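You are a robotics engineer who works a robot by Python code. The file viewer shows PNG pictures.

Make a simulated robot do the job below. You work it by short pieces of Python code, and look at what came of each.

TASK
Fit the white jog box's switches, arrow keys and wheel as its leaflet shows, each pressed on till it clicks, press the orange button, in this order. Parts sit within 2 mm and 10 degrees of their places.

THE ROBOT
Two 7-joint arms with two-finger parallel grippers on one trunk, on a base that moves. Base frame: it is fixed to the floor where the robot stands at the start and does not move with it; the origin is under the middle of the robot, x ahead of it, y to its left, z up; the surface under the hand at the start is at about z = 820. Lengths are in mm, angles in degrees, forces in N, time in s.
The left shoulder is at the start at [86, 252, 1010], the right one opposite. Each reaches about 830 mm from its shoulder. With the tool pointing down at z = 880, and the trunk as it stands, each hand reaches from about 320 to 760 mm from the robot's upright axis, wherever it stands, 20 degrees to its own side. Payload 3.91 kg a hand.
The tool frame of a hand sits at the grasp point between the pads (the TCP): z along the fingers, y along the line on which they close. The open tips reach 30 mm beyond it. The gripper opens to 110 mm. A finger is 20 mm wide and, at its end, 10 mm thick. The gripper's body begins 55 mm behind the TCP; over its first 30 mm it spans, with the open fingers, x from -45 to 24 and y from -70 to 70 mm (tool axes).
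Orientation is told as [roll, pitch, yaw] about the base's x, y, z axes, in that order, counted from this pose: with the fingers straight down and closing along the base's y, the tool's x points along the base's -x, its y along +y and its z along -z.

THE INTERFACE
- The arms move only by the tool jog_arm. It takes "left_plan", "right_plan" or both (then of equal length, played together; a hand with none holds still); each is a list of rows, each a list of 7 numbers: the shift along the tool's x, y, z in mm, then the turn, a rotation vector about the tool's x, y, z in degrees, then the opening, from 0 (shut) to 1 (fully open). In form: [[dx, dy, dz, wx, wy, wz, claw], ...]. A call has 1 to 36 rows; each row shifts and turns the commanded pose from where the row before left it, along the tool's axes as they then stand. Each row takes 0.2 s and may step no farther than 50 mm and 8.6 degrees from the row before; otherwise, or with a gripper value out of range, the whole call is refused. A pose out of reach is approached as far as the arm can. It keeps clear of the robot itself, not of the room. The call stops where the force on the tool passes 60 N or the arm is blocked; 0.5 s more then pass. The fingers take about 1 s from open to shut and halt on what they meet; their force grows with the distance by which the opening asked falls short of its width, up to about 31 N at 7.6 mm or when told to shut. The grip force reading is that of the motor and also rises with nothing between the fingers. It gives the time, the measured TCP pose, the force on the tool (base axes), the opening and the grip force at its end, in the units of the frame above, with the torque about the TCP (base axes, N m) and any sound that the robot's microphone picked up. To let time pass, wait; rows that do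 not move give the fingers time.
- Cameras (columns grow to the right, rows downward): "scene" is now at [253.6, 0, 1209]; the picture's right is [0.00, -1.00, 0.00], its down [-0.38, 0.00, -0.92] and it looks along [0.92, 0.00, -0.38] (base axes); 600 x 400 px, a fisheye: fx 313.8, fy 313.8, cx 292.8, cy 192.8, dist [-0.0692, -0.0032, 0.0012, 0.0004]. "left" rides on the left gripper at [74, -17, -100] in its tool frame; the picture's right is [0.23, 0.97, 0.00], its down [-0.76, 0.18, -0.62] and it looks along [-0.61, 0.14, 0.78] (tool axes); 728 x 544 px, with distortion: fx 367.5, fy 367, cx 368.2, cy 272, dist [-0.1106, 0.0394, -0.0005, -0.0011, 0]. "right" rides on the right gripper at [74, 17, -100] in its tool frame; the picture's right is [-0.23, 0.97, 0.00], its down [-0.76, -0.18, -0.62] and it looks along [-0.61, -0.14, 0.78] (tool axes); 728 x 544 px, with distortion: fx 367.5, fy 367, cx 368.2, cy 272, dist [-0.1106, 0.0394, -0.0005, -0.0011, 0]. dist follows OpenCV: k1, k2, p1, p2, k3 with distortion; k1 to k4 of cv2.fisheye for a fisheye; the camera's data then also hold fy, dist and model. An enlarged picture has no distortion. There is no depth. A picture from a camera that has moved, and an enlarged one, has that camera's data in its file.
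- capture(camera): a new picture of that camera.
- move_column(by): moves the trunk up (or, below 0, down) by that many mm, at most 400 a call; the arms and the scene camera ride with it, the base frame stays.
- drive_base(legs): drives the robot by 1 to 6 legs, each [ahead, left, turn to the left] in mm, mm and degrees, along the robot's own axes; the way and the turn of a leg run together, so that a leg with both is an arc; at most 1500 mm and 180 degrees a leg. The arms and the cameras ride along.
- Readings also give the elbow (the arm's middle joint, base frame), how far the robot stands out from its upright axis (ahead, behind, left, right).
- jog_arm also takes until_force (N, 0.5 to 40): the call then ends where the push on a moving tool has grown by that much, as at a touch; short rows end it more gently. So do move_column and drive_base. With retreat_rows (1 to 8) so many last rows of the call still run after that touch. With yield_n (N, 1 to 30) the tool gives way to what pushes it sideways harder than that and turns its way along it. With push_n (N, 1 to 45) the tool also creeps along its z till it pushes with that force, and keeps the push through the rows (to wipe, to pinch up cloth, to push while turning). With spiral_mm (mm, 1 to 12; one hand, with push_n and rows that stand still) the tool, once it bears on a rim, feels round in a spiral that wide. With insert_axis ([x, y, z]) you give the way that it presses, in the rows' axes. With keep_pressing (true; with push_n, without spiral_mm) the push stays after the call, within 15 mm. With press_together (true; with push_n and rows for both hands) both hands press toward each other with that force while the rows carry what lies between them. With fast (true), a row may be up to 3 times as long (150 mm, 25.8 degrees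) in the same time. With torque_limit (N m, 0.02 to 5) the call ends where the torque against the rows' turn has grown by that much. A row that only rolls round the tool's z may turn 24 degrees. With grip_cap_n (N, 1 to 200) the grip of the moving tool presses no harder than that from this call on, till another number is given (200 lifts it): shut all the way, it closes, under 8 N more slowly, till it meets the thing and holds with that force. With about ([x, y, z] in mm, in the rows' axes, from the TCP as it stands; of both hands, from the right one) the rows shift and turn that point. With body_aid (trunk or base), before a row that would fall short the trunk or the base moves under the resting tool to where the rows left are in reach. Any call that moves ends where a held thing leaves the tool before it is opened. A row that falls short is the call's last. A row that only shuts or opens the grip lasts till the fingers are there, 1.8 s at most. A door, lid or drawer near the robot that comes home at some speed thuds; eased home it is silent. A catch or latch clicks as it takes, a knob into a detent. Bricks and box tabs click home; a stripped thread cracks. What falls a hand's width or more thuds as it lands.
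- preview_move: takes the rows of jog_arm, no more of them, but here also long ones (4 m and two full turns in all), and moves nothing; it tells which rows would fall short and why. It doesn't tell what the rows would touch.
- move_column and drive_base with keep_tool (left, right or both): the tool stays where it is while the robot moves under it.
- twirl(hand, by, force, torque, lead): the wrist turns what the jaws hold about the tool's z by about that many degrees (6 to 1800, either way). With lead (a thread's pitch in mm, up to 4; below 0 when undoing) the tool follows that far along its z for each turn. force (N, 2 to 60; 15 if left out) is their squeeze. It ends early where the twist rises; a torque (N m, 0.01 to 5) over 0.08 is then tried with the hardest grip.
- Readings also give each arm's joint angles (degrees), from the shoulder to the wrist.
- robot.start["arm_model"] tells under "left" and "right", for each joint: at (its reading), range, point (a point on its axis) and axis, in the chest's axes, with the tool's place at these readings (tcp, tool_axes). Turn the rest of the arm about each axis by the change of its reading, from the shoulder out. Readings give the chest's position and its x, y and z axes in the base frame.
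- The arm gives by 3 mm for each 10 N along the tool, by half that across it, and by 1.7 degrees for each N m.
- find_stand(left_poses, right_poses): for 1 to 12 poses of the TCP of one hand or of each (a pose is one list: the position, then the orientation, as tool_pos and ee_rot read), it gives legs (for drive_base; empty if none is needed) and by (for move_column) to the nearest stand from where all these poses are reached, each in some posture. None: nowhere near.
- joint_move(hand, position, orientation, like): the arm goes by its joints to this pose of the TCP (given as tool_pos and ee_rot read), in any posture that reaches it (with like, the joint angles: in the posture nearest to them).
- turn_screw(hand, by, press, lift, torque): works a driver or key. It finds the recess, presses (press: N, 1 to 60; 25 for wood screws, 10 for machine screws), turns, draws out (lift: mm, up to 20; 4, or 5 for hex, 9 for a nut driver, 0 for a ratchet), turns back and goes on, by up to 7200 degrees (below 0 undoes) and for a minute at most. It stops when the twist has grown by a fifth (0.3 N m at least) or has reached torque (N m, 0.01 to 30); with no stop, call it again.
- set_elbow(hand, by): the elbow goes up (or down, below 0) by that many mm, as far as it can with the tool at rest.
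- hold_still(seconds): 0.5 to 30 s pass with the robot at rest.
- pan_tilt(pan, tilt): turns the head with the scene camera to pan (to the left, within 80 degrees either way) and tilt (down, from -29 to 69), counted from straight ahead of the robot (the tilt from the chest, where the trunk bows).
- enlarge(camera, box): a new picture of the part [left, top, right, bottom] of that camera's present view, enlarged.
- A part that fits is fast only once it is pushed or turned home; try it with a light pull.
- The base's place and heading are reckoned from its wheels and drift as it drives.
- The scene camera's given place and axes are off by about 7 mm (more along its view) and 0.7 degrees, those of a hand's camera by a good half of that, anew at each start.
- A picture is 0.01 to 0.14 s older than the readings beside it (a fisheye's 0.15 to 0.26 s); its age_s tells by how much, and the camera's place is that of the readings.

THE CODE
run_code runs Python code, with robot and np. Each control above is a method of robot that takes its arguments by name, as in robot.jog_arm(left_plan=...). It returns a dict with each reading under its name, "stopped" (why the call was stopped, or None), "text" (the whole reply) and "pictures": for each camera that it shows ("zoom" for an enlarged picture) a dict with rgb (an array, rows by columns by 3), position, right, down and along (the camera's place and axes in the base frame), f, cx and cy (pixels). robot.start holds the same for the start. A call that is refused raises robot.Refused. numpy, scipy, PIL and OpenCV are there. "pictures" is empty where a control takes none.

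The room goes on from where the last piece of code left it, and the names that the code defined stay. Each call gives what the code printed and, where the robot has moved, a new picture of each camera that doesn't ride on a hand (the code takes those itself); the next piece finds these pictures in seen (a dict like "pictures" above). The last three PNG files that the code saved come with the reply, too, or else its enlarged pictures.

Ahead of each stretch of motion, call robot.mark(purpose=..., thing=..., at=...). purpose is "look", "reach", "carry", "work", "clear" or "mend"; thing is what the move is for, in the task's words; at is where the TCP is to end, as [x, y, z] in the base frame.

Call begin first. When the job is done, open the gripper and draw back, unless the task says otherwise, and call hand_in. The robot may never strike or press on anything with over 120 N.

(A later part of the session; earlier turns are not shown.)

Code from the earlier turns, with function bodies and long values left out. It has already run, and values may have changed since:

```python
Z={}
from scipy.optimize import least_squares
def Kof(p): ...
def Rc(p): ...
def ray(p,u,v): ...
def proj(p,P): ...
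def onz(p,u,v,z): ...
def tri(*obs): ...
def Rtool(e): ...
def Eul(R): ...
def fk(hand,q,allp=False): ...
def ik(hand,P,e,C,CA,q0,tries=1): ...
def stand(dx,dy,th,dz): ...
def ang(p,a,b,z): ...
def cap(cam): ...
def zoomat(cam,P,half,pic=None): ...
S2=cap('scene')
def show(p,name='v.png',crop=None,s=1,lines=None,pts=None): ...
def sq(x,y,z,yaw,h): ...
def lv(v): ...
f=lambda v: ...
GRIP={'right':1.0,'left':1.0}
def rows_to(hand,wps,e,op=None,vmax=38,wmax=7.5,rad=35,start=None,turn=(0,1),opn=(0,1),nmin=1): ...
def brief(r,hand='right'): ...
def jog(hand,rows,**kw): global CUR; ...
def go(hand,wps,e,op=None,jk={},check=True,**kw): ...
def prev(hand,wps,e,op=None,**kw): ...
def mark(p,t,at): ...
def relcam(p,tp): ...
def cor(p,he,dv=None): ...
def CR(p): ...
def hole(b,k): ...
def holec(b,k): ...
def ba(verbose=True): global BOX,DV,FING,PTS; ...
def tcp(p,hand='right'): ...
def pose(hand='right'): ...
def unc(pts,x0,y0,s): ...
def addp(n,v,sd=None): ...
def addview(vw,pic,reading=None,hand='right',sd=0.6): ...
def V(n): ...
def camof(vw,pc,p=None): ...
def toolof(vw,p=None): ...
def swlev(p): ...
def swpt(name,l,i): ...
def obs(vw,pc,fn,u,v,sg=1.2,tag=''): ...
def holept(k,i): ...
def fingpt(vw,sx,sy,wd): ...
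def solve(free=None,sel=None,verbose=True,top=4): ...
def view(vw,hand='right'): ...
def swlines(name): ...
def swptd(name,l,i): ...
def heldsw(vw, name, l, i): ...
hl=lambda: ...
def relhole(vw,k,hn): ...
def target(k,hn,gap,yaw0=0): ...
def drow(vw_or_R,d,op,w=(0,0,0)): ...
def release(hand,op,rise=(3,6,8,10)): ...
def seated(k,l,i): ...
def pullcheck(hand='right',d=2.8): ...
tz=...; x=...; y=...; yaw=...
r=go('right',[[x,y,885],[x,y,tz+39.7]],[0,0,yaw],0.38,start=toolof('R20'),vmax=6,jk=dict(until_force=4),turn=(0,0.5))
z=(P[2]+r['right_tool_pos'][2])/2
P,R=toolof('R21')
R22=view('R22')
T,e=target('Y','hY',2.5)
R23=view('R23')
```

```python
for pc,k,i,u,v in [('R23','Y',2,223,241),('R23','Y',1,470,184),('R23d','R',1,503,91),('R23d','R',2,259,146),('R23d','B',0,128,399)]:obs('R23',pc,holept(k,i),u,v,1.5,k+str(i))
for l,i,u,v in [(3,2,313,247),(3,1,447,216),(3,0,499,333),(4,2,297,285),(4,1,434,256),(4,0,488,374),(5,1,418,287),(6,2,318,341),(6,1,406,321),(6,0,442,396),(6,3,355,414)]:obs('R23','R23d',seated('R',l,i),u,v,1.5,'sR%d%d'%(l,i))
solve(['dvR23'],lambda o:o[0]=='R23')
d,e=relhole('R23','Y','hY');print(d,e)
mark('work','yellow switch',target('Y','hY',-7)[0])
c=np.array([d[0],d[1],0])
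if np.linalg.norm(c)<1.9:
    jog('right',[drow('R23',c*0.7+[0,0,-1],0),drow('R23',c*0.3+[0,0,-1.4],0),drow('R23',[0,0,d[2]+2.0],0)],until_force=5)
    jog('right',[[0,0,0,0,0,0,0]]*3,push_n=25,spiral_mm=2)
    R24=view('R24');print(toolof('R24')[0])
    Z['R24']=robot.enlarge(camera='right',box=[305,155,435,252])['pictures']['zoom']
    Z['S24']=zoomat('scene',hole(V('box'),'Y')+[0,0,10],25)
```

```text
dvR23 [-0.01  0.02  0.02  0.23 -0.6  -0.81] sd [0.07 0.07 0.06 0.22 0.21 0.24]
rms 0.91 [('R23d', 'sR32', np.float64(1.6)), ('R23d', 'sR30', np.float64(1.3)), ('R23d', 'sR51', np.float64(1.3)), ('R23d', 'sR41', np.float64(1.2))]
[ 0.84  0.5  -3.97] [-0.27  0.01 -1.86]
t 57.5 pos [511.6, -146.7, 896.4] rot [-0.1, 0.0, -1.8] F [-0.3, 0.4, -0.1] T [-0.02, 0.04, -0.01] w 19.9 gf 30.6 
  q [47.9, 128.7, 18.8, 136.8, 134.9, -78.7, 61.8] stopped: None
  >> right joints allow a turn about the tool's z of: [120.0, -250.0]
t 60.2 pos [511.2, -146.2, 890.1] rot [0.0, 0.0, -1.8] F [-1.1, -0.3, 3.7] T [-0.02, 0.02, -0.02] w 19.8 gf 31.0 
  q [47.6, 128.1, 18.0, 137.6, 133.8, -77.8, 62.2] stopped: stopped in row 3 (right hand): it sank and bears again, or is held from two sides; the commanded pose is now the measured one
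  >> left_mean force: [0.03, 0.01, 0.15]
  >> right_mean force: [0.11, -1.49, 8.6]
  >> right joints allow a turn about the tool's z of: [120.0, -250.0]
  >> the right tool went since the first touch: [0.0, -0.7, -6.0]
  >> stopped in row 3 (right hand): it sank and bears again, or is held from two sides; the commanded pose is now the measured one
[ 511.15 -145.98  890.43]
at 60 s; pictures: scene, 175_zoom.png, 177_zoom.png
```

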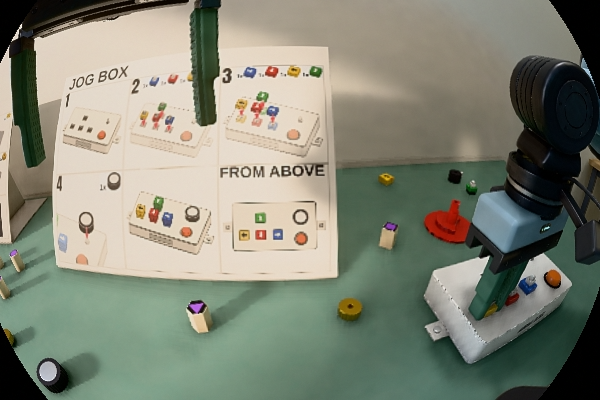

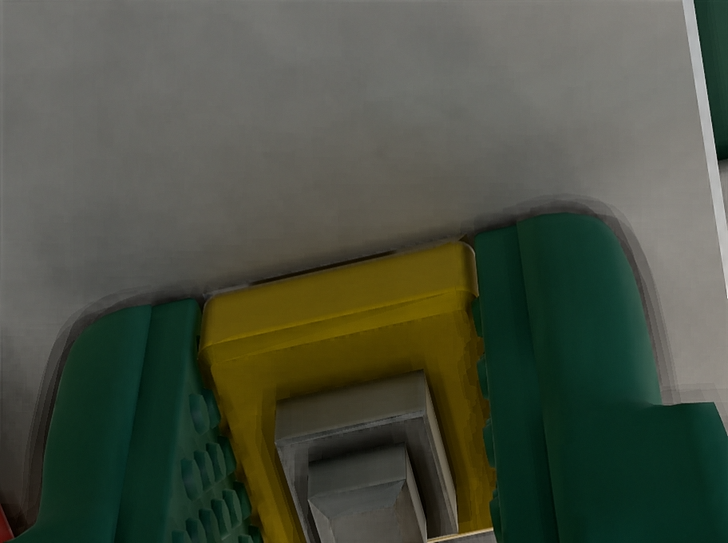

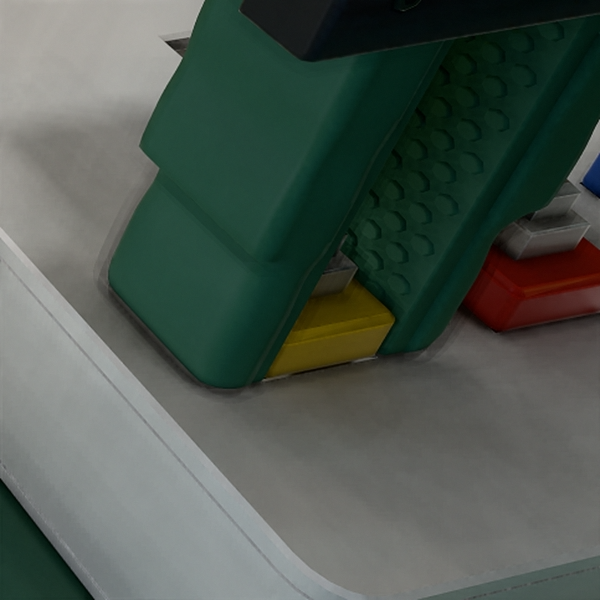

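```python
mark('mend','yellow switch',toolof('R24')[0]+[0,0,2.5])
jog('right',[[0,0,0,0,0,0,0.24],[0,0,-3.6,0,0,0,0.24],[0,0,0,0,0,0,0.24],[0,0,0,0,0,0,0]])
print(pose()[0])
mark('work','yellow switch',toolof('R24')[0]+[0,0,2])
jog('right',[[0,0,0,0,0,0,0]]*5,push_n=25)
R25=view('R25');print(toolof('R25')[0])
Z['R25']=robot.enlarge(camera='right',box=[305,155,435,252])['pictures']['zoom']
Z['S25']=zoomat('scene',hole(V('box'),'Y')+[0,0,10],25)
```

```text
t 61.8 pos [510.3, -147.6, 894.2] rot [0.0, 0.0, -1.8] F [0.4, 0.2, -0.1] T [0.04, -0.03, -0.01] w 19.9 gf 31.4 
  q [47.8, 128.1, 18.3, 137.1, 134.3, -78.3, 62.0] stopped: None
  >> left_mean force: [0.36, 0.12, 0.03]
  >> right_mean force: [0.25, 0.01, 0.18]
  >> right joints allow a turn about the tool's z of: [120.0, -250.0]
[ 511.39 -146.41  895.18]
t 63.0 pos [511.3, -146.6, 892.0] rot [-0.1, -0.4, -1.8] F [-1.3, -3.7, 25.5] T [-0.09, 0.05, 0.02] w 19.9 gf 31.7 
  q [47.8, 128.1, 18.3, 137.4, 133.8, -78.0, 62.2] stopped: None
  >> left_mean force: [-0.34, -0.04, 0.11]
  >> right_mean force: [-1.19, -2.38, 20.04]
  >> right joints allow a turn about the tool's z of: [120.0, -250.0]
  >> heard: snap
[ 511.56 -146.74  892.5 ]
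at 63 s; pictures: scene, 183_zoom.png, 185_zoom.png
```

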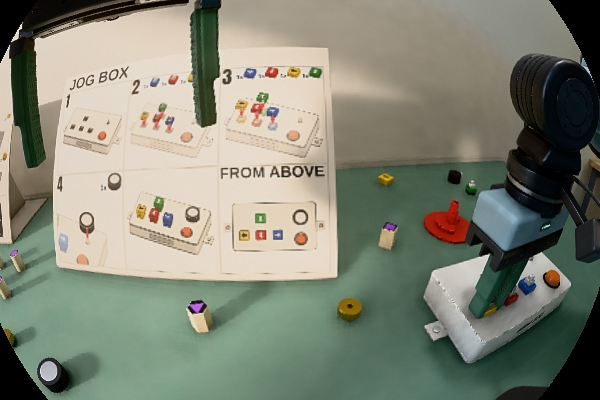

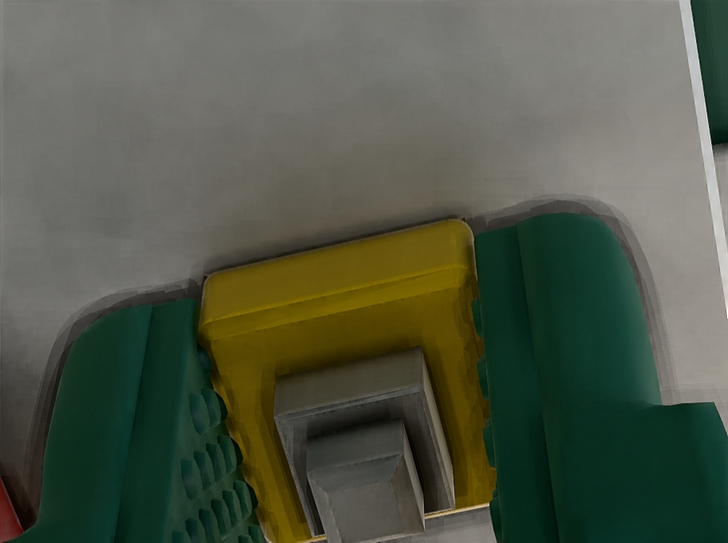

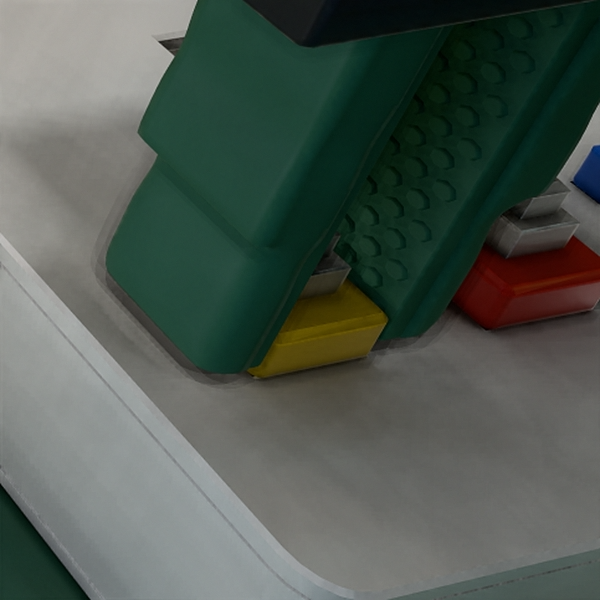

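```python
r=jog('right',[[0,0,-1.5,0,0,0,0],[0,0,0,0,0,0,0],[0,0,0,0,0,0,0]])
fz=r['right_mean force'][2]
if fz>-2.5: fz=pullcheck(d=(fz+5)*0.31)
print(fz)
```

```text
t 63.6 pos [511.3, -146.7, 892.0] rot [0.0, -0.2, -1.8] F [-1.7, -2.6, 20.2] T [-0.07, 0.0, 0.02] w 19.9 gf 31.0 
  q [47.8, 128.1, 18.3, 137.4, 133.9, -78.1, 62.2] stopped: None
  >> left_mean force: [-0.42, -0.02, 0.28]
  >> right_mean force: [-1.13, -2.42, 20.62]
  >> right joints allow a turn about the tool's z of: [120.0, -250.0]
t 64.5 pos [511.3, -146.7, 892.0] rot [0.0, -0.2, -1.6] F [3.2, -0.2, -0.6] T [-0.02, -0.16, 0.0] w 19.9 gf 30.8 
  q [48.1, 128.1, 18.3, 137.5, 134.0, -78.2, 62.2] stopped: None
  >> left_mean force: [0.04, 0.15, -0.08]
  >> right_mean force: [2.61, -0.47, 0.55]
  >> right joints allow a turn about the tool's z of: [120.0, -250.0]
0.55
at 65 s; pictures: scene
```

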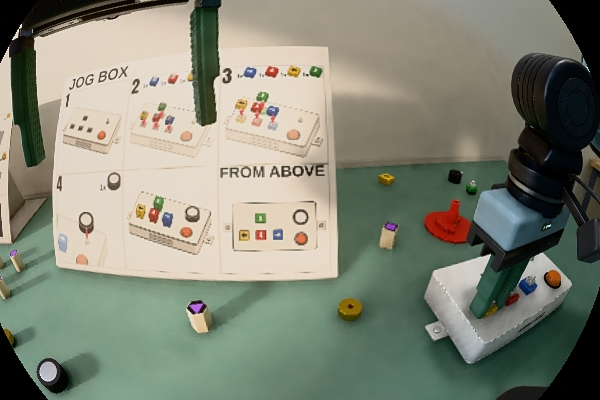

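```python
fz=pullcheck(d=2.0)
Z['Sg']=robot.enlarge(camera='scene',box=[440,160,540,230])['pictures']['zoom']
Z['Sy']=robot.enlarge(camera='scene',box=[361,155,411,205])['pictures']['zoom']
```

```text
t 65.4 pos [511.4, -146.7, 892.0] rot [0.0, -0.1, -1.6] F [0.3, 0.4, -1.9] T [0.02, -0.15, 0.05] w 19.9 gf 31.0 
  q [47.9, 128.1, 18.3, 137.4, 134.1, -78.2, 62.2] stopped: None
  >> left_mean force: [-0.38, 0.0, -0.19]
  >> right_mean force: [0.24, 0.32, -1.4]
  >> right joints allow a turn about the tool's z of: [120.0, -250.0]
at 65 s; pictures: scene, 191_zoom.png, 192_zoom.png
```

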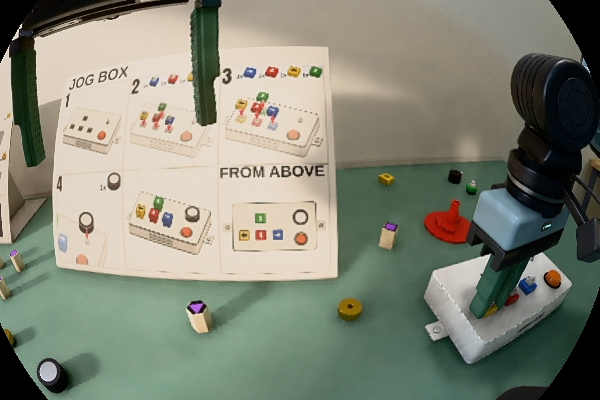

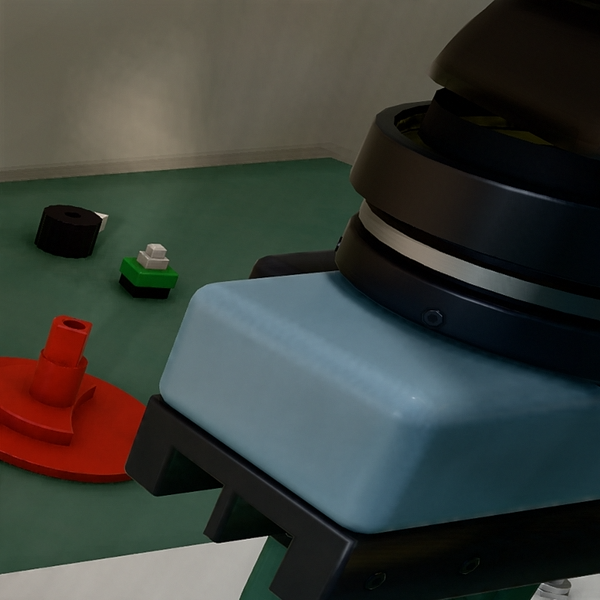

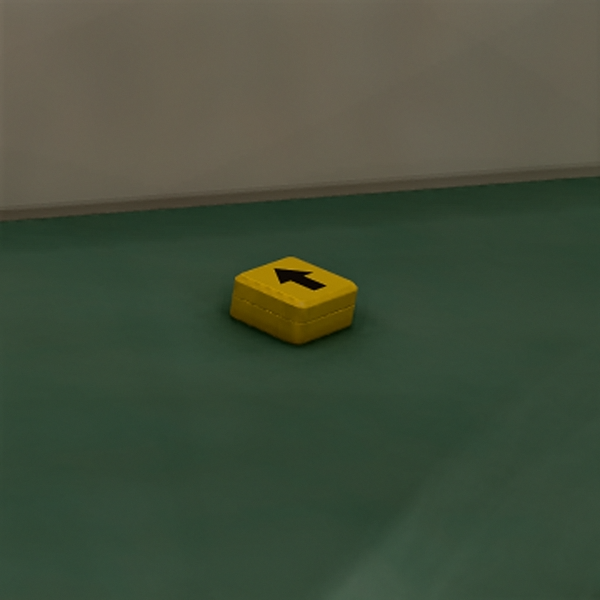

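```python
fz=pullcheck(d=1.6)
print(pose()[0])
kz=tz+11
pk=camof('R2','R2keys')
KG=onz(pk,421,415,kz);KB=onz(pk,237,476,kz);KR=onz(camof('R2','f110a'),227,258,kz);print(KG,KB,KR)
# calibrate the scene camera's error from known points
kn=[(S2,hole(V('box'),'Y'),484,310),(S2,hole(V('box'),'B'),526,288),(S2,hole(V('box'),'G'),488,277),(S2,KG,516,203),(S2,KR,496,209.5),(S2,KB,526,192.5),(S2,np.r_[V('Ysw')[:2],tz+27],561,219),(S2,V('shaft'),533,250)]
f=lambda h:np.r_[np.concatenate([proj(cor(p,h),P)[0]-[u,v] for p,P,u,v in kn]),h[:3]/0.7,h[3:]/6]
s=least_squares(f,np.zeros(6));HS=s.x;print(HS,s.fun.round(1))
print('Gsw',onz(cor(Z['Sg'],HS),155,247,tz+27.5),'Ykey',onz(cor(Z['Sy'],HS),297,279,kz),ang(cor(Z['Sy'],HS),(319,287),(273,268),kz))
print(tri((cor(Z['Sg'],HS),155,247),(cor(Z['blk'],HS),327,323)),tri((cor(Z['Sy'],HS),297,279),(cor(Z['ykey'],HS),297,275)))
```

```text
t 66.3 pos [511.1, -146.5, 896.1] rot [0.1, -0.1, -1.7] F [0.2, 0.0, -0.2] T [0.01, 0.0, 0.03] w 19.9 gf 30.5 
  q [48.0, 128.2, 18.6, 136.9, 134.6, -78.7, 61.9] stopped: None
  >> left_mean force: [0.28, 0.24, -0.11]
  >> right_mean force: [0.13, -0.23, -0.1]
  >> right joints allow a turn about the tool's z of: [120.0, -250.0]
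  >> heard: pop
[ 511.62 -146.83  897.4 ]
[ 725.46 -477.81  831.32] [ 755.7  -563.81  831.32] [ 718.62 -395.23  831.32]
[ 0.57  0.09  0.07 -3.99  2.23 -2.36] [-0.1 -0.2 -0.8  0.1  0.2  0.3 -0.6 -0.6  0.4 -0.2 -0.9 -0.4  1.3  0.8  0.5  0.1  0.8  0.1  0.1 -0.7  0.4 -0.4]
Gsw [ 810.3  -401.29  847.82] Ykey [ 904.7  -229.48  831.32] (np.float64(22.606733313043176), array([ 905.77, -229.69,  831.32]))
(array([ 802.21, -391.56,  852.89]), [0.4, 0.4]) (array([ 885.22, -217.23,  841.38]), [0.2, 0.2])
at 66 s; pictures: scene
```

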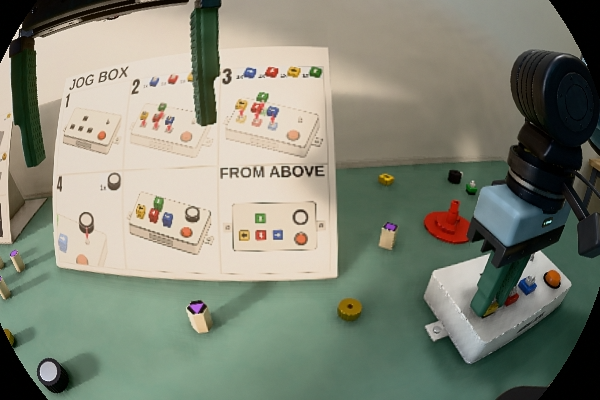

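```python
P,R=pose();mark('mend','yellow switch',P+[0,0,5])
jog('right',[[0,0,-2,0,0,0,0],[0,0,-2,0,0,0,0],[0,0,-1,0,0,0,0]])
R26=view('R26');print(toolof('R26')[0])
Z['R26']=robot.enlarge(camera='right',box=[305,155,435,252])['pictures']['zoom']
Z['R26d']=zoomat('right',hole(V('box'),'R')+[0,0,10],61,R26)
Z['S26']=zoomat('scene',hole(V('box'),'Y')+[0,0,10],25)
```

```text
t 67.2 pos [511.3, -147.2, 901.6] rot [0.1, -0.1, -1.7] F [-0.5, -0.5, 0.7] T [-0.01, -0.03, -0.01] w 19.9 gf 30.5 
  q [48.4, 128.3, 19.0, 136.3, 135.4, -79.6, 61.5] stopped: None
  >> right joints allow a turn about the tool's z of: [120.0, -250.0]
[ 511.73 -146.78  901.26]
at 67 s; pictures: scene, 200_zoom.png, 201_zoom.png, 203_zoom.png
```

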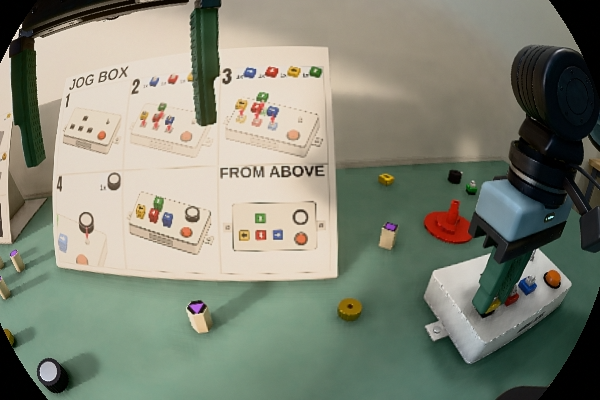

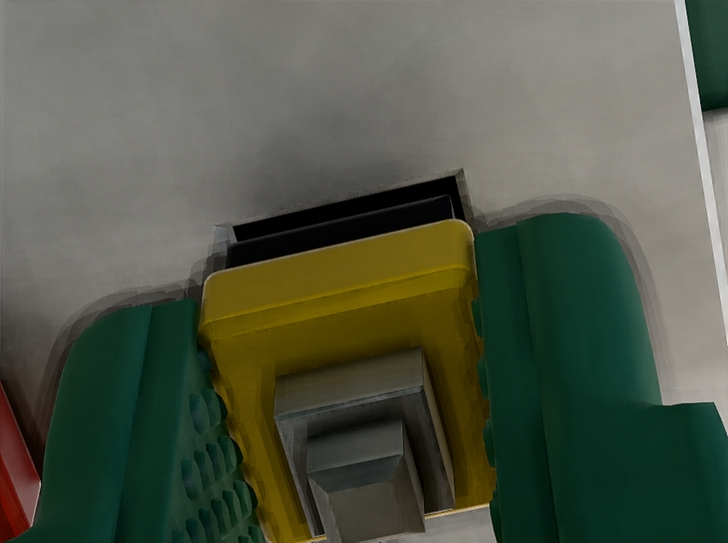

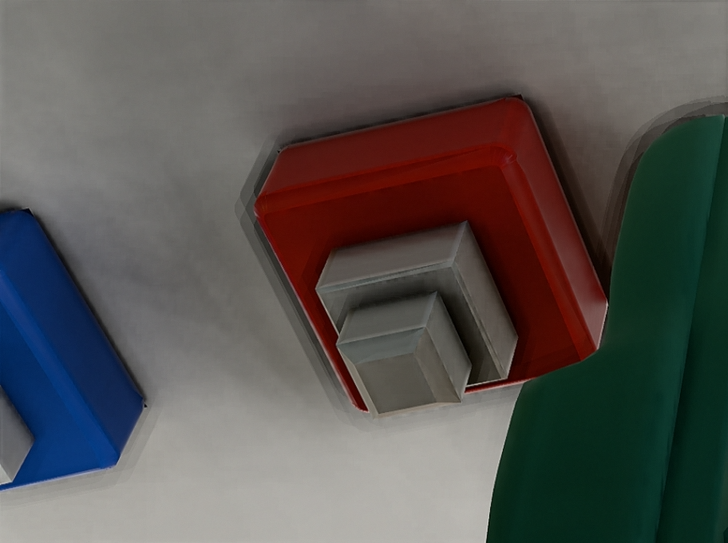

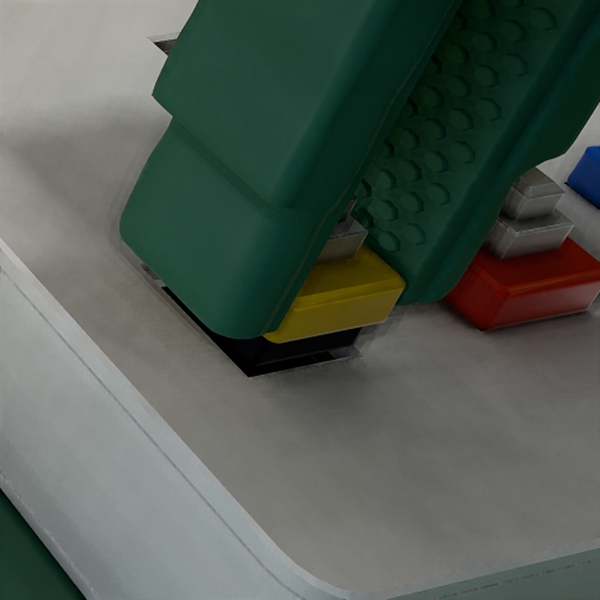

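```python
mark('work','yellow switch',toolof('R26')[0]+[0,0,-9])
jog('right',[[0,0,1.2,0,0,0,0],[0,0,1.5,0,0,0,0]],until_force=5)
jog('right',[[0,0,0,0,0,0,0]]*3,push_n=25,spiral_mm=2)
print(pose()[0])
Z['R27']=robot.enlarge(camera='right',box=[305,155,435,252])['pictures']['zoom']
Z['S27']=zoomat('scene',hole(V('box'),'Y')+[0,0,10],25)
```

```text
t 67.9 pos [512.5, -147.7, 898.7] rot [0.1, -0.1, -1.7] F [-0.1, -0.1, 0.5] T [0.0, 0.02, 0.0] w 19.9 gf 31.0 
  q [48.2, 128.2, 18.8, 136.5, 135.0, -79.2, 61.7] stopped: None
  >> right joints allow a turn about the tool's z of: [120.0, -250.0]
t 69.9 pos [511.7, -146.5, 892.6] rot [-0.1, -0.3, -1.7] F [-1.3, 1.3, 1.4] T [0.01, -0.01, 0.04] w 19.9 gf 31.5 
  q [47.9, 128.0, 18.3, 137.4, 134.0, -78.2, 62.2] stopped: stopped in row 3 (right hand): it sank and bears again, or is held from two sides; the commanded pose is now the measured one
  >> left_mean force: [-0.14, 0.06, -0.01]
  >> right_mean force: [-0.11, -0.4, 6.8]
  >> right joints allow a turn about the tool's z of: [120.0, -250.0]
  >> the right tool went since the first touch: [-0.3, 0.0, -0.8]
  >> heard: snap
  >> stopped in row 3 (right hand): it sank and bears again, or is held from two sides; the commanded pose is now the measured one
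[ 512.44 -146.    894.33]
at 70 s; pictures: scene, 208_zoom.png, 210_zoom.png
```

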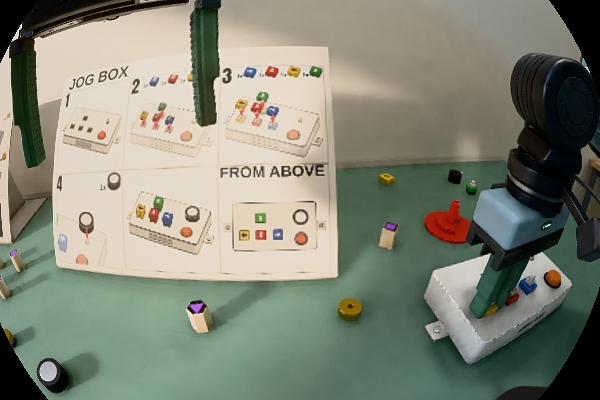

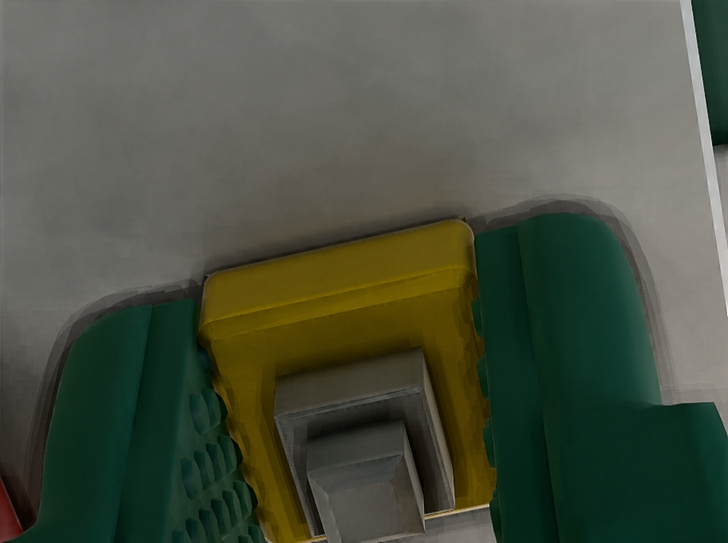

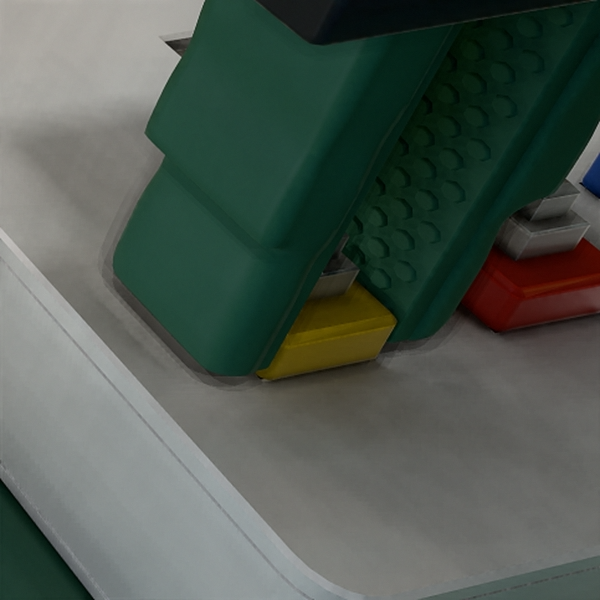

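```python
fz=pullcheck(d=1.6);print(pose()[0])
```

```text
t 70.8 pos [511.7, -146.5, 892.6] rot [-0.1, -0.2, -1.7] F [-3.1, 0.1, -2.7] T [-0.01, -0.04, 0.02] w 19.9 gf 30.6 
  q [47.8, 128.0, 18.4, 137.4, 134.0, -78.2, 62.2] stopped: None
  >> left_mean force: [-0.56, 0.24, 0.04]
  >> right_mean force: [-1.84, 0.43, -2.88]
  >> right joints allow a turn about the tool's z of: [120.0, -250.0]
[ 512.47 -146.01  894.31]
at 71 s; pictures: scene
```

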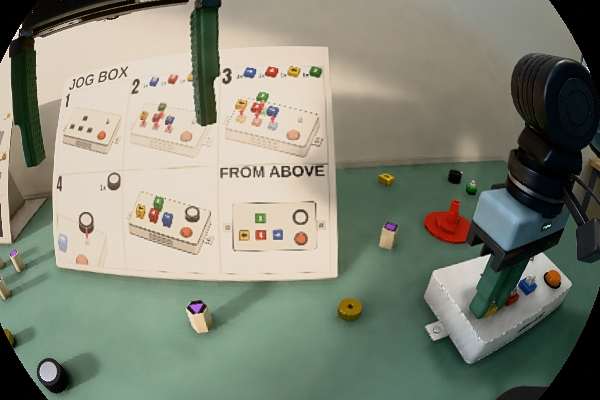

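```python
P,R=pose();mark('clear','yellow switch',P+[0,0,29])
jog('right',release('right',0.27))
addp('Gsw',[808,-399,-18]);x,y,yaw=V('Gsw');P,R=pose();tz=V('tz')[0]
wp=[P+[5,-8,35],[x-35,y+25,958],[x,y,905]]
prev('right',wp+[[x,y,860]],[0,0,yaw],0.38,start=(P,R),vmax=40,rad=45)
mark('reach','green switch',[x,y,tz+40]);GRIP['right']=0.38
go('right',wp,[0,0,yaw],0.38,start=(P,R),vmax=40,rad=45)
R28=view('R28');print(toolof('R28')[0],Eul(toolof('R28')[1]))
Z['R28']=zoomat('right',[x,y,835],61,R28)
show(camof('R28','R28'),'a.png');show(R28,'R.png')
```

```text
t 72.9 pos [510.2, -147.1, 921.2] rot [-0.1, -0.3, -1.7] F [0.3, 0.6, -0.7] T [0.0, -0.02, 0.01] w 29.8 gf 0.0 
  q [49.5, 129.1, 20.7, 133.9, 137.7, -82.2, 60.4] stopped: None
  >> right joints allow a turn about the tool's z of: [120.0, -250.0]
15 rows every row is in reach
t 76.1 pos [805.7, -400.7, 904.5] rot [0.3, 0.1, -18.3] F [0.6, 0.2, -0.1] T [-0.01, 0.03, -0.01] w 41.8 gf 0.1 
  q [-1.3, 131.3, 22.5, 46.5, 129.6, -92.6, 12.5] stopped: None
  >> right joints allow a turn about the tool's z of: [170.0, -190.0]
[ 806.12 -400.39  904.16] [  0.18   0.18 -18.12]
at 76 s; pictures: scene, a.png, R.png
```

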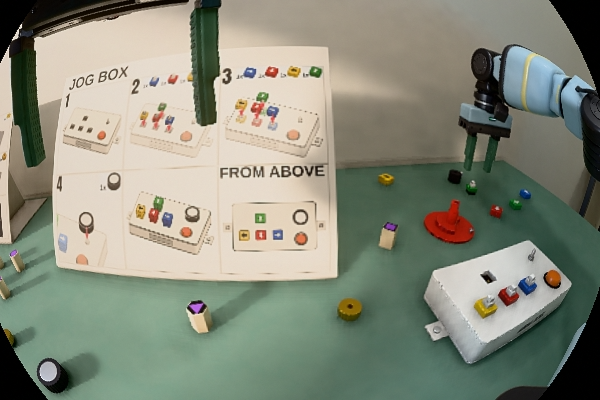

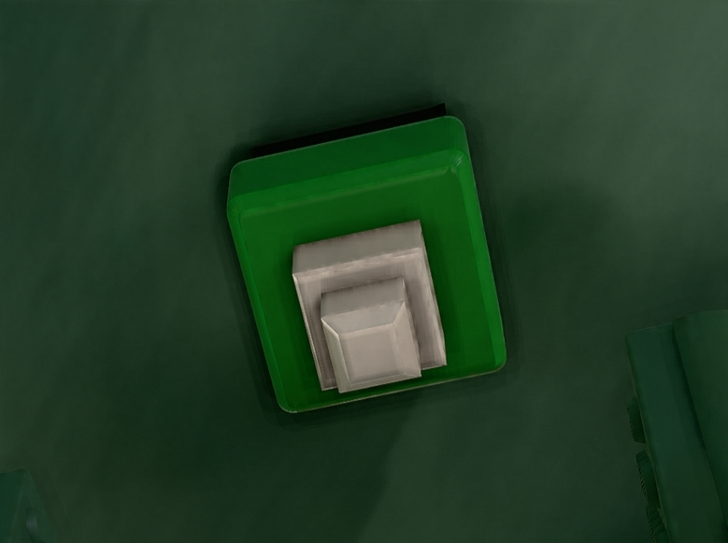

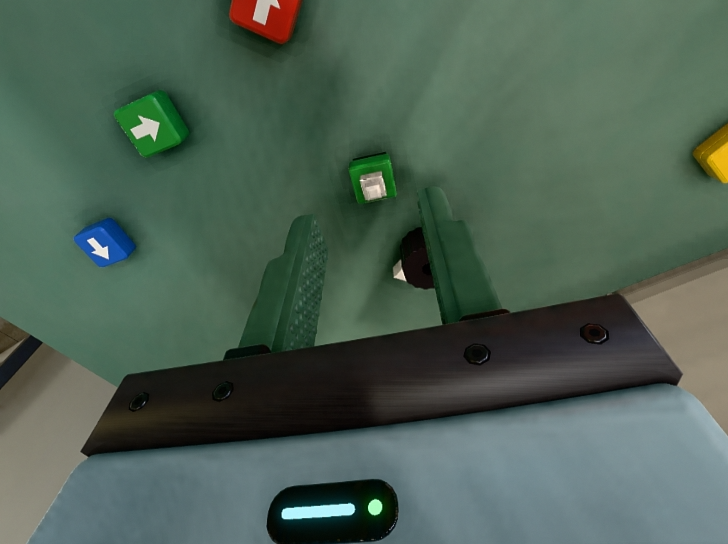

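```python
for l,i,u,v in [(0,2,247,148),(0,1,444,103),(3,2,295,246),(3,1,420,219),(4,2,292,275),(4,1,420,247),(4,0,446,364),(4,3,322,390),(5,2,322,294),(5,1,403,277),(6,2,320,319),(6,1,402,301),(6,0,421,375),(6,3,339,393),(7,2,338,334),(7,1,393,323)]:obs('R28','R28',swpt('Gsw',l,i),u,v,1.5,'G%d%d'%(l,i))
solve(['Gsw'],lambda o:o[0]=='R28')
Z['R28g']=robot.enlarge(camera='right',box=[90,80,212,171])['pictures']['zoom']
Z['R28b']=robot.enlarge(camera='right',box=[45,197,167,288])['pictures']['zoom']
Z['R28r']=robot.enlarge(camera='right',box=[205,0,327,91])['pictures']['zoom']
print(onz(camof('R28','R28full'),415,258,835))
```

```text
Gsw [ 806.6  -398.62  -19.  ] sd [0.04 0.04 0.3 ]
rms 0.92 [('R28', 'G51', np.float64(1.5)), ('R28', 'G02', np.float64(1.4)), ('R28', 'G31', np.float64(1.3)), ('R28', 'G32', np.float64(1.3))]
[ 860.49 -402.74  835.  ]
at 76 s; pictures: 223_zoom.png, 224_zoom.png, 225_zoom.png
```

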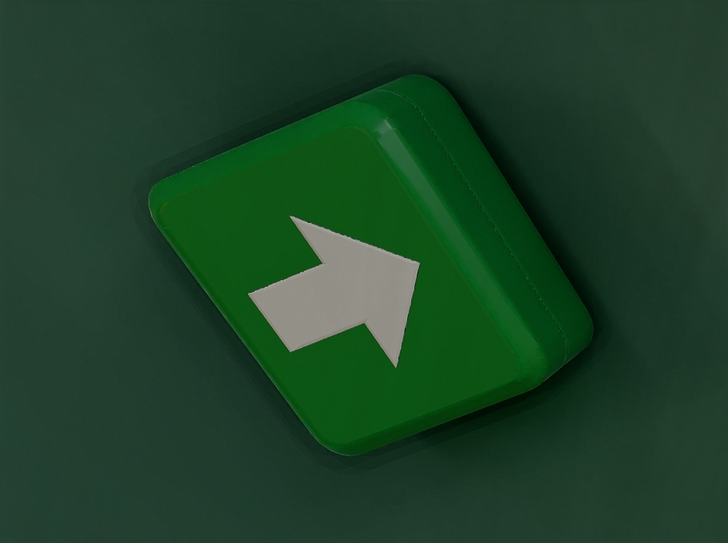

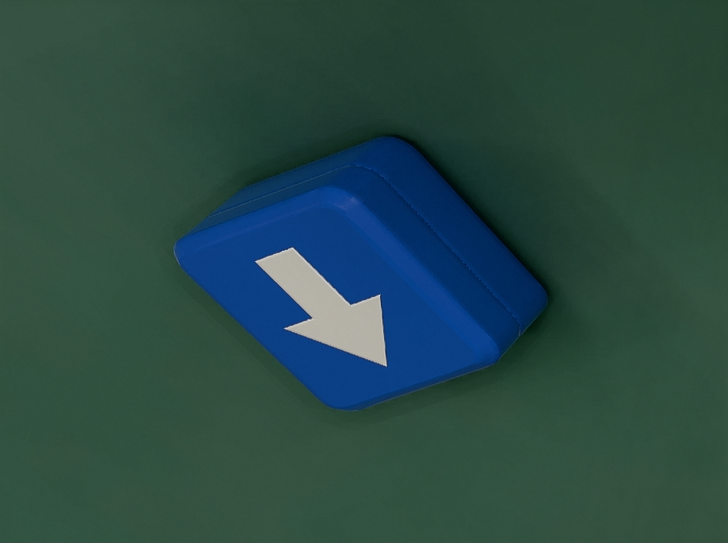

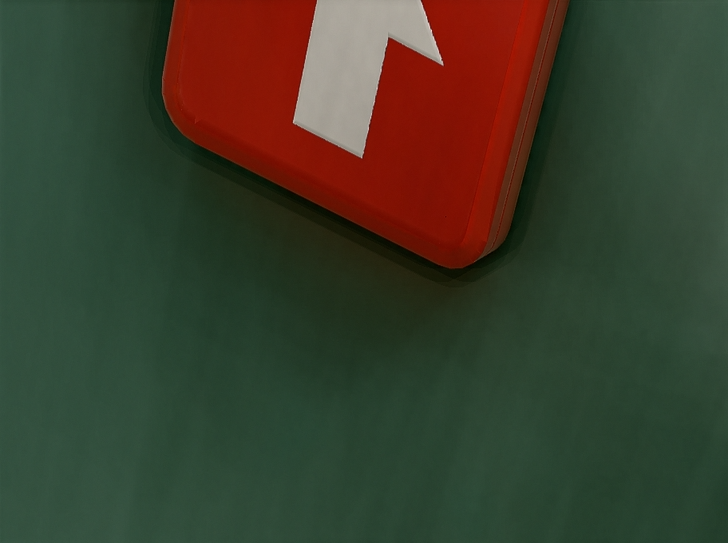

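```python
x,y,yaw=V('Gsw')
r=go('right',[[x,y,887],[x,y,tz+40.6]],[0,0,yaw],0.38,start=toolof('R28'),vmax=6,jk=dict(until_force=4),turn=(0,0.5))
P,R=pose();z=(P[2]+r['right_tool_pos'][2])/2;print(P,z)
dz=z-tz-40.3
if r['stopped'] is None and abs(dz)<3:
    jog('right',([[0,0,float(dz),0,0,0,0.38]] if abs(dz)>1.0 else [])+[[0,0,0,0,0,0,0]])
R29=view('R29');print(toolof('R29')[0],Eul(toolof('R29')[1]))
Z['R29']=robot.enlarge(camera='right',box=[310,175,432,266])['pictures']['zoom']
```

```text
t 78.4 pos [808.4, -399.7, 861.6] rot [-0.3, 0.0, -18.7] F [-0.8, 0.0, 0.1] T [0.0, 0.03, -0.03] w 41.8 gf 0.1 
  q [-2.4, 128.7, 21.9, 52.3, 128.0, -87.0, 15.6] stopped: None
  >> right joints allow a turn about the tool's z of: [170.0, -190.0]
[ 810.   -399.21  861.7 ] 861.6487260838092
t 79.1 pos [806.5, -399.6, 860.6] rot [-0.3, -0.4, -18.8] F [-0.6, -0.2, 0.6] T [0.01, 0.02, 0.01] w 19.9 gf 30.9 
  q [-2.1, 128.5, 21.8, 52.9, 127.7, -86.5, 15.9] stopped: None
  >> right joints allow a turn about the tool's z of: [170.0, -190.0]
[ 807.18 -399.52  861.38] [ -0.27  -0.29 -18.7 ]
at 79 s; pictures: scene, 230_zoom.png
```

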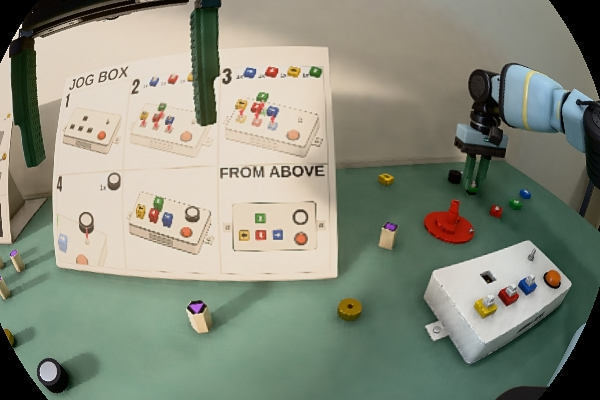

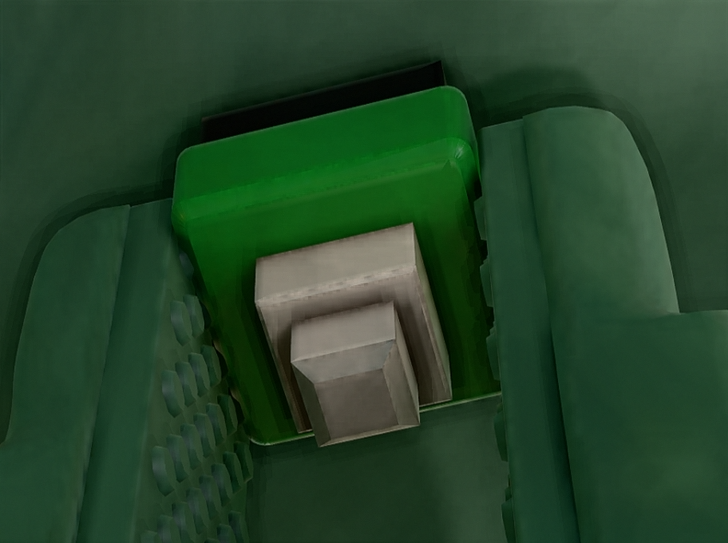

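```python
addp('hG',[0,0,40.6,0],[3,0.3,0.7,1])
for l,i,u,v in [(0,2,203,118),(0,1,441,61),(3,2,257,258),(3,1,413,222),(4,2,254,302),(4,1,415,267),(4,0,451,399),(4,3,298,432),(5,2,292,324),(5,1,393,301),(6,2,291,363),(6,1,395,340),(6,0,420,425),(6,3,319,447),(7,2,313,384),(7,1,382,369)]:obs('R29','R29',heldsw('R29','hG',l,i),u,v,1.5,'hG%d%d'%(l,i))
solve(['hG'],lambda o:o[0]=='R29')
P,R=toolof('R29');T,e=target('G','hG',17)
mark('carry','green switch',target('G','hG',-7)[0])
go('right',[P+[0,0,75],[700,-310,965],T+[0,0,42],T],e,0,start=(P,R),vmax=38)
R30=view('R30');print(T,toolof('R30')[0],Eul(toolof('R30')[1]))
Z['R30']=robot.enlarge(camera='right',box=[305,155,435,252])['pictures']['zoom']
Z['R30d']=zoomat('right',hole(V('box'),'R')+[0,0,10],61,R30)
Z['R30e']=zoomat('right',hole(V('box'),'Y')+[0,0,10],61,R30)
```

```text
hG [ 1.58  0.07 39.97  0.84] sd [0.21 0.06 0.36 0.26]
rms 1.23 [('R29', 'hG01', np.float64(2.1)), ('R29', 'hG43', np.float64(1.9)), ('R29', 'hG40', np.float64(1.9)), ('R29', 'hG52', np.float64(1.4))]
t 82.3 pos [555.8, -187.5, 914.7] rot [0.3, 0.0, -2.8] F [-1.0, 0.8, 0.2] T [0.02, -0.01, 0.01] w 19.9 gf 31.1 
  q [48.2, 123.9, 15.0, 126.8, 130.5, -86.4, 54.4] stopped: None
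  >> right joints allow a turn about the tool's z of: [130.0, -240.0]
[ 553.89 -190.22  916.54] [ 555.87 -187.78  915.08] [ 0.21 -0.02 -2.75]
at 82 s; pictures: scene, 234_zoom.png, 235_zoom.png, 236_zoom.png
```

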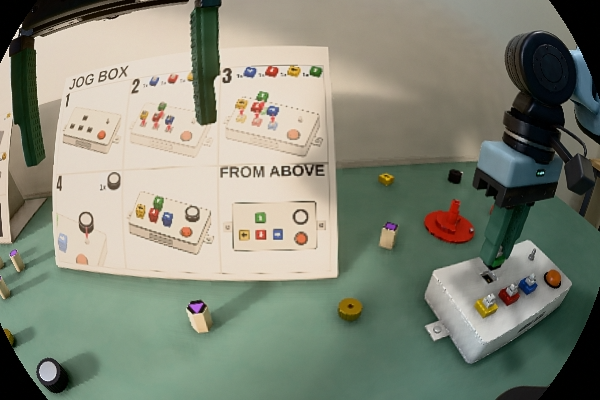

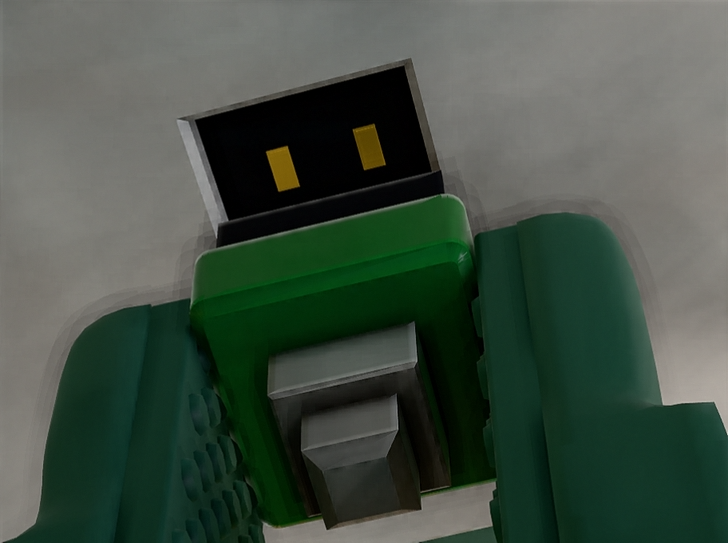

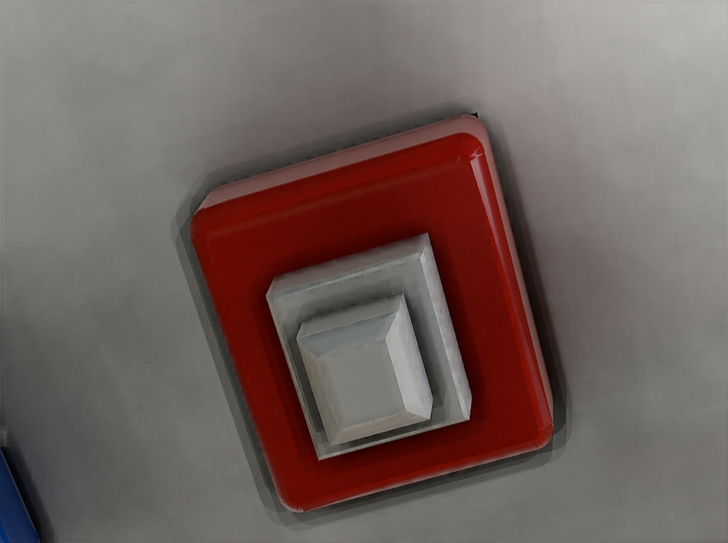

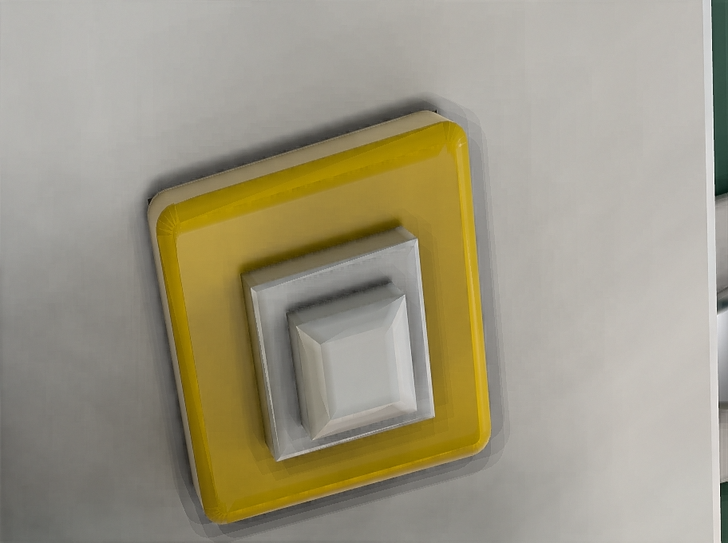

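```python
for pc,k,i,u,v in [('R30','G',2,177,119),('R30','G',1,411,58),('R30d','R',1,477,113),('R30e','Y',1,436,110),('R30e','Y',2,148,199)]:obs('R30',pc,holept(k,i),u,v,1.5,k+str(i))
for l,i,u,v in [(3,1,428,232),(4,2,266,295),(4,1,421,250),(4,0,469,420),(4,3,319,461),(6,2,297,339),(6,1,398,311),(6,0,429,418),(6,3,331,445),(7,2,318,357),(7,1,385,339),(7,0,406,410)]:obs('R30','R30d',seated('R',l,i),u,v,1.5,'sR%d%d'%(l,i))
for l,i,u,v in [(3,2,241,274),(4,2,251,288),(4,1,417,238),(4,0,435,416),(4,3,277,461),(6,2,296,326),(6,1,405,293),(6,0,416,409),(6,3,312,440),(7,2,321,344),(7,3,331,417)]:obs('R30','R30e',seated('Y',l,i),u,v,1.5,'sY%d%d'%(l,i))
for l,i,u,v in [(0,2,219,224),(0,1,441,170),(3,2,269,356),(3,1,415,321),(4,2,267,396),(4,1,417,364),(4,0,450,485),(5,2,302,416),(5,1,396,394),(6,2,301,452),(6,1,398,430),(6,0,421,509),(6,3,327,530)]:obs('R30','R30',heldsw('R30','hG',l,i),u,v,1.5,'hG%d%d'%(l,i))
solve(verbose=['heright','box','hG','seat','inB','inR','inY','dvR30','tz'])
print(relhole('R30','G','hG'))
T,e=target('G','hG',2.5)
go('right',[T],e,0,start=toolof('R30'),vmax=4.5,jk=dict(until_force=3))
R31=view('R31');print(T,toolof('R31')[0])
Z['R31']=robot.enlarge(camera='right',box=[305,155,435,252])['pictures']['zoom']
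Z['R31d']=zoomat('right',hole(V('box'),'R')+[0,0,10],61,R31)
```

```text
heright [ 0.04 -0.46  0.56  0.4  -0.47 -6.69] sd [0.08 0.07 0.07 0.19 0.28 0.46]
box [ 510.31 -188.86  859.59   -1.58   10.16   41.98] sd [0.34 0.24 0.5  0.08 0.02 0.09]
tz [820.12] sd [0.51]
seat [6.82] sd [0.16]
inY [-0.06 -0.03  0.07] sd [0.07 0.06 0.26]
inR [-0.02 -0.01 -0.43] sd [0.06 0.06 0.2 ]
inB [ 0.02 -0.    0.36] sd [0.08 0.09 0.28]
hG [ 1.53  0.04 40.09  0.95] sd [0.27 0.09 0.41 0.21]
dvR30 [ 0.01  0.02 -0.02 -0.05  0.25 -0.27] sd [0.07 0.07 0.06 0.28 0.28 0.29]
rms 0.95 [('R5', 'B63', np.float64(4.0)), ('R17d', 'sB52', np.float64(3.4)), ('R22', 'hY51', np.float64(3.0)), ('R5', 'B31', np.float64(2.9))]
(array([ -2.05,  -2.45, -15.48]), array([ 0.22,  0.01, -2.77]))
t 83.8 pos [554.3, -190.0, 903.3] rot [-0.2, 0.0, -2.1] F [0.2, 0.0, -0.1] T [-0.02, 0.01, 0.0] w 19.9 gf 31.2 
  q [48.3, 122.9, 13.6, 128.4, 128.6, -85.6, 54.6] stopped: None
  >> right joints allow a turn about the tool's z of: [130.0, -240.0]
[ 553.8  -190.12  902.17] [ 554.61 -190.46  903.59]
at 84 s; pictures: scene, 240_zoom.png, 241_zoom.png
```

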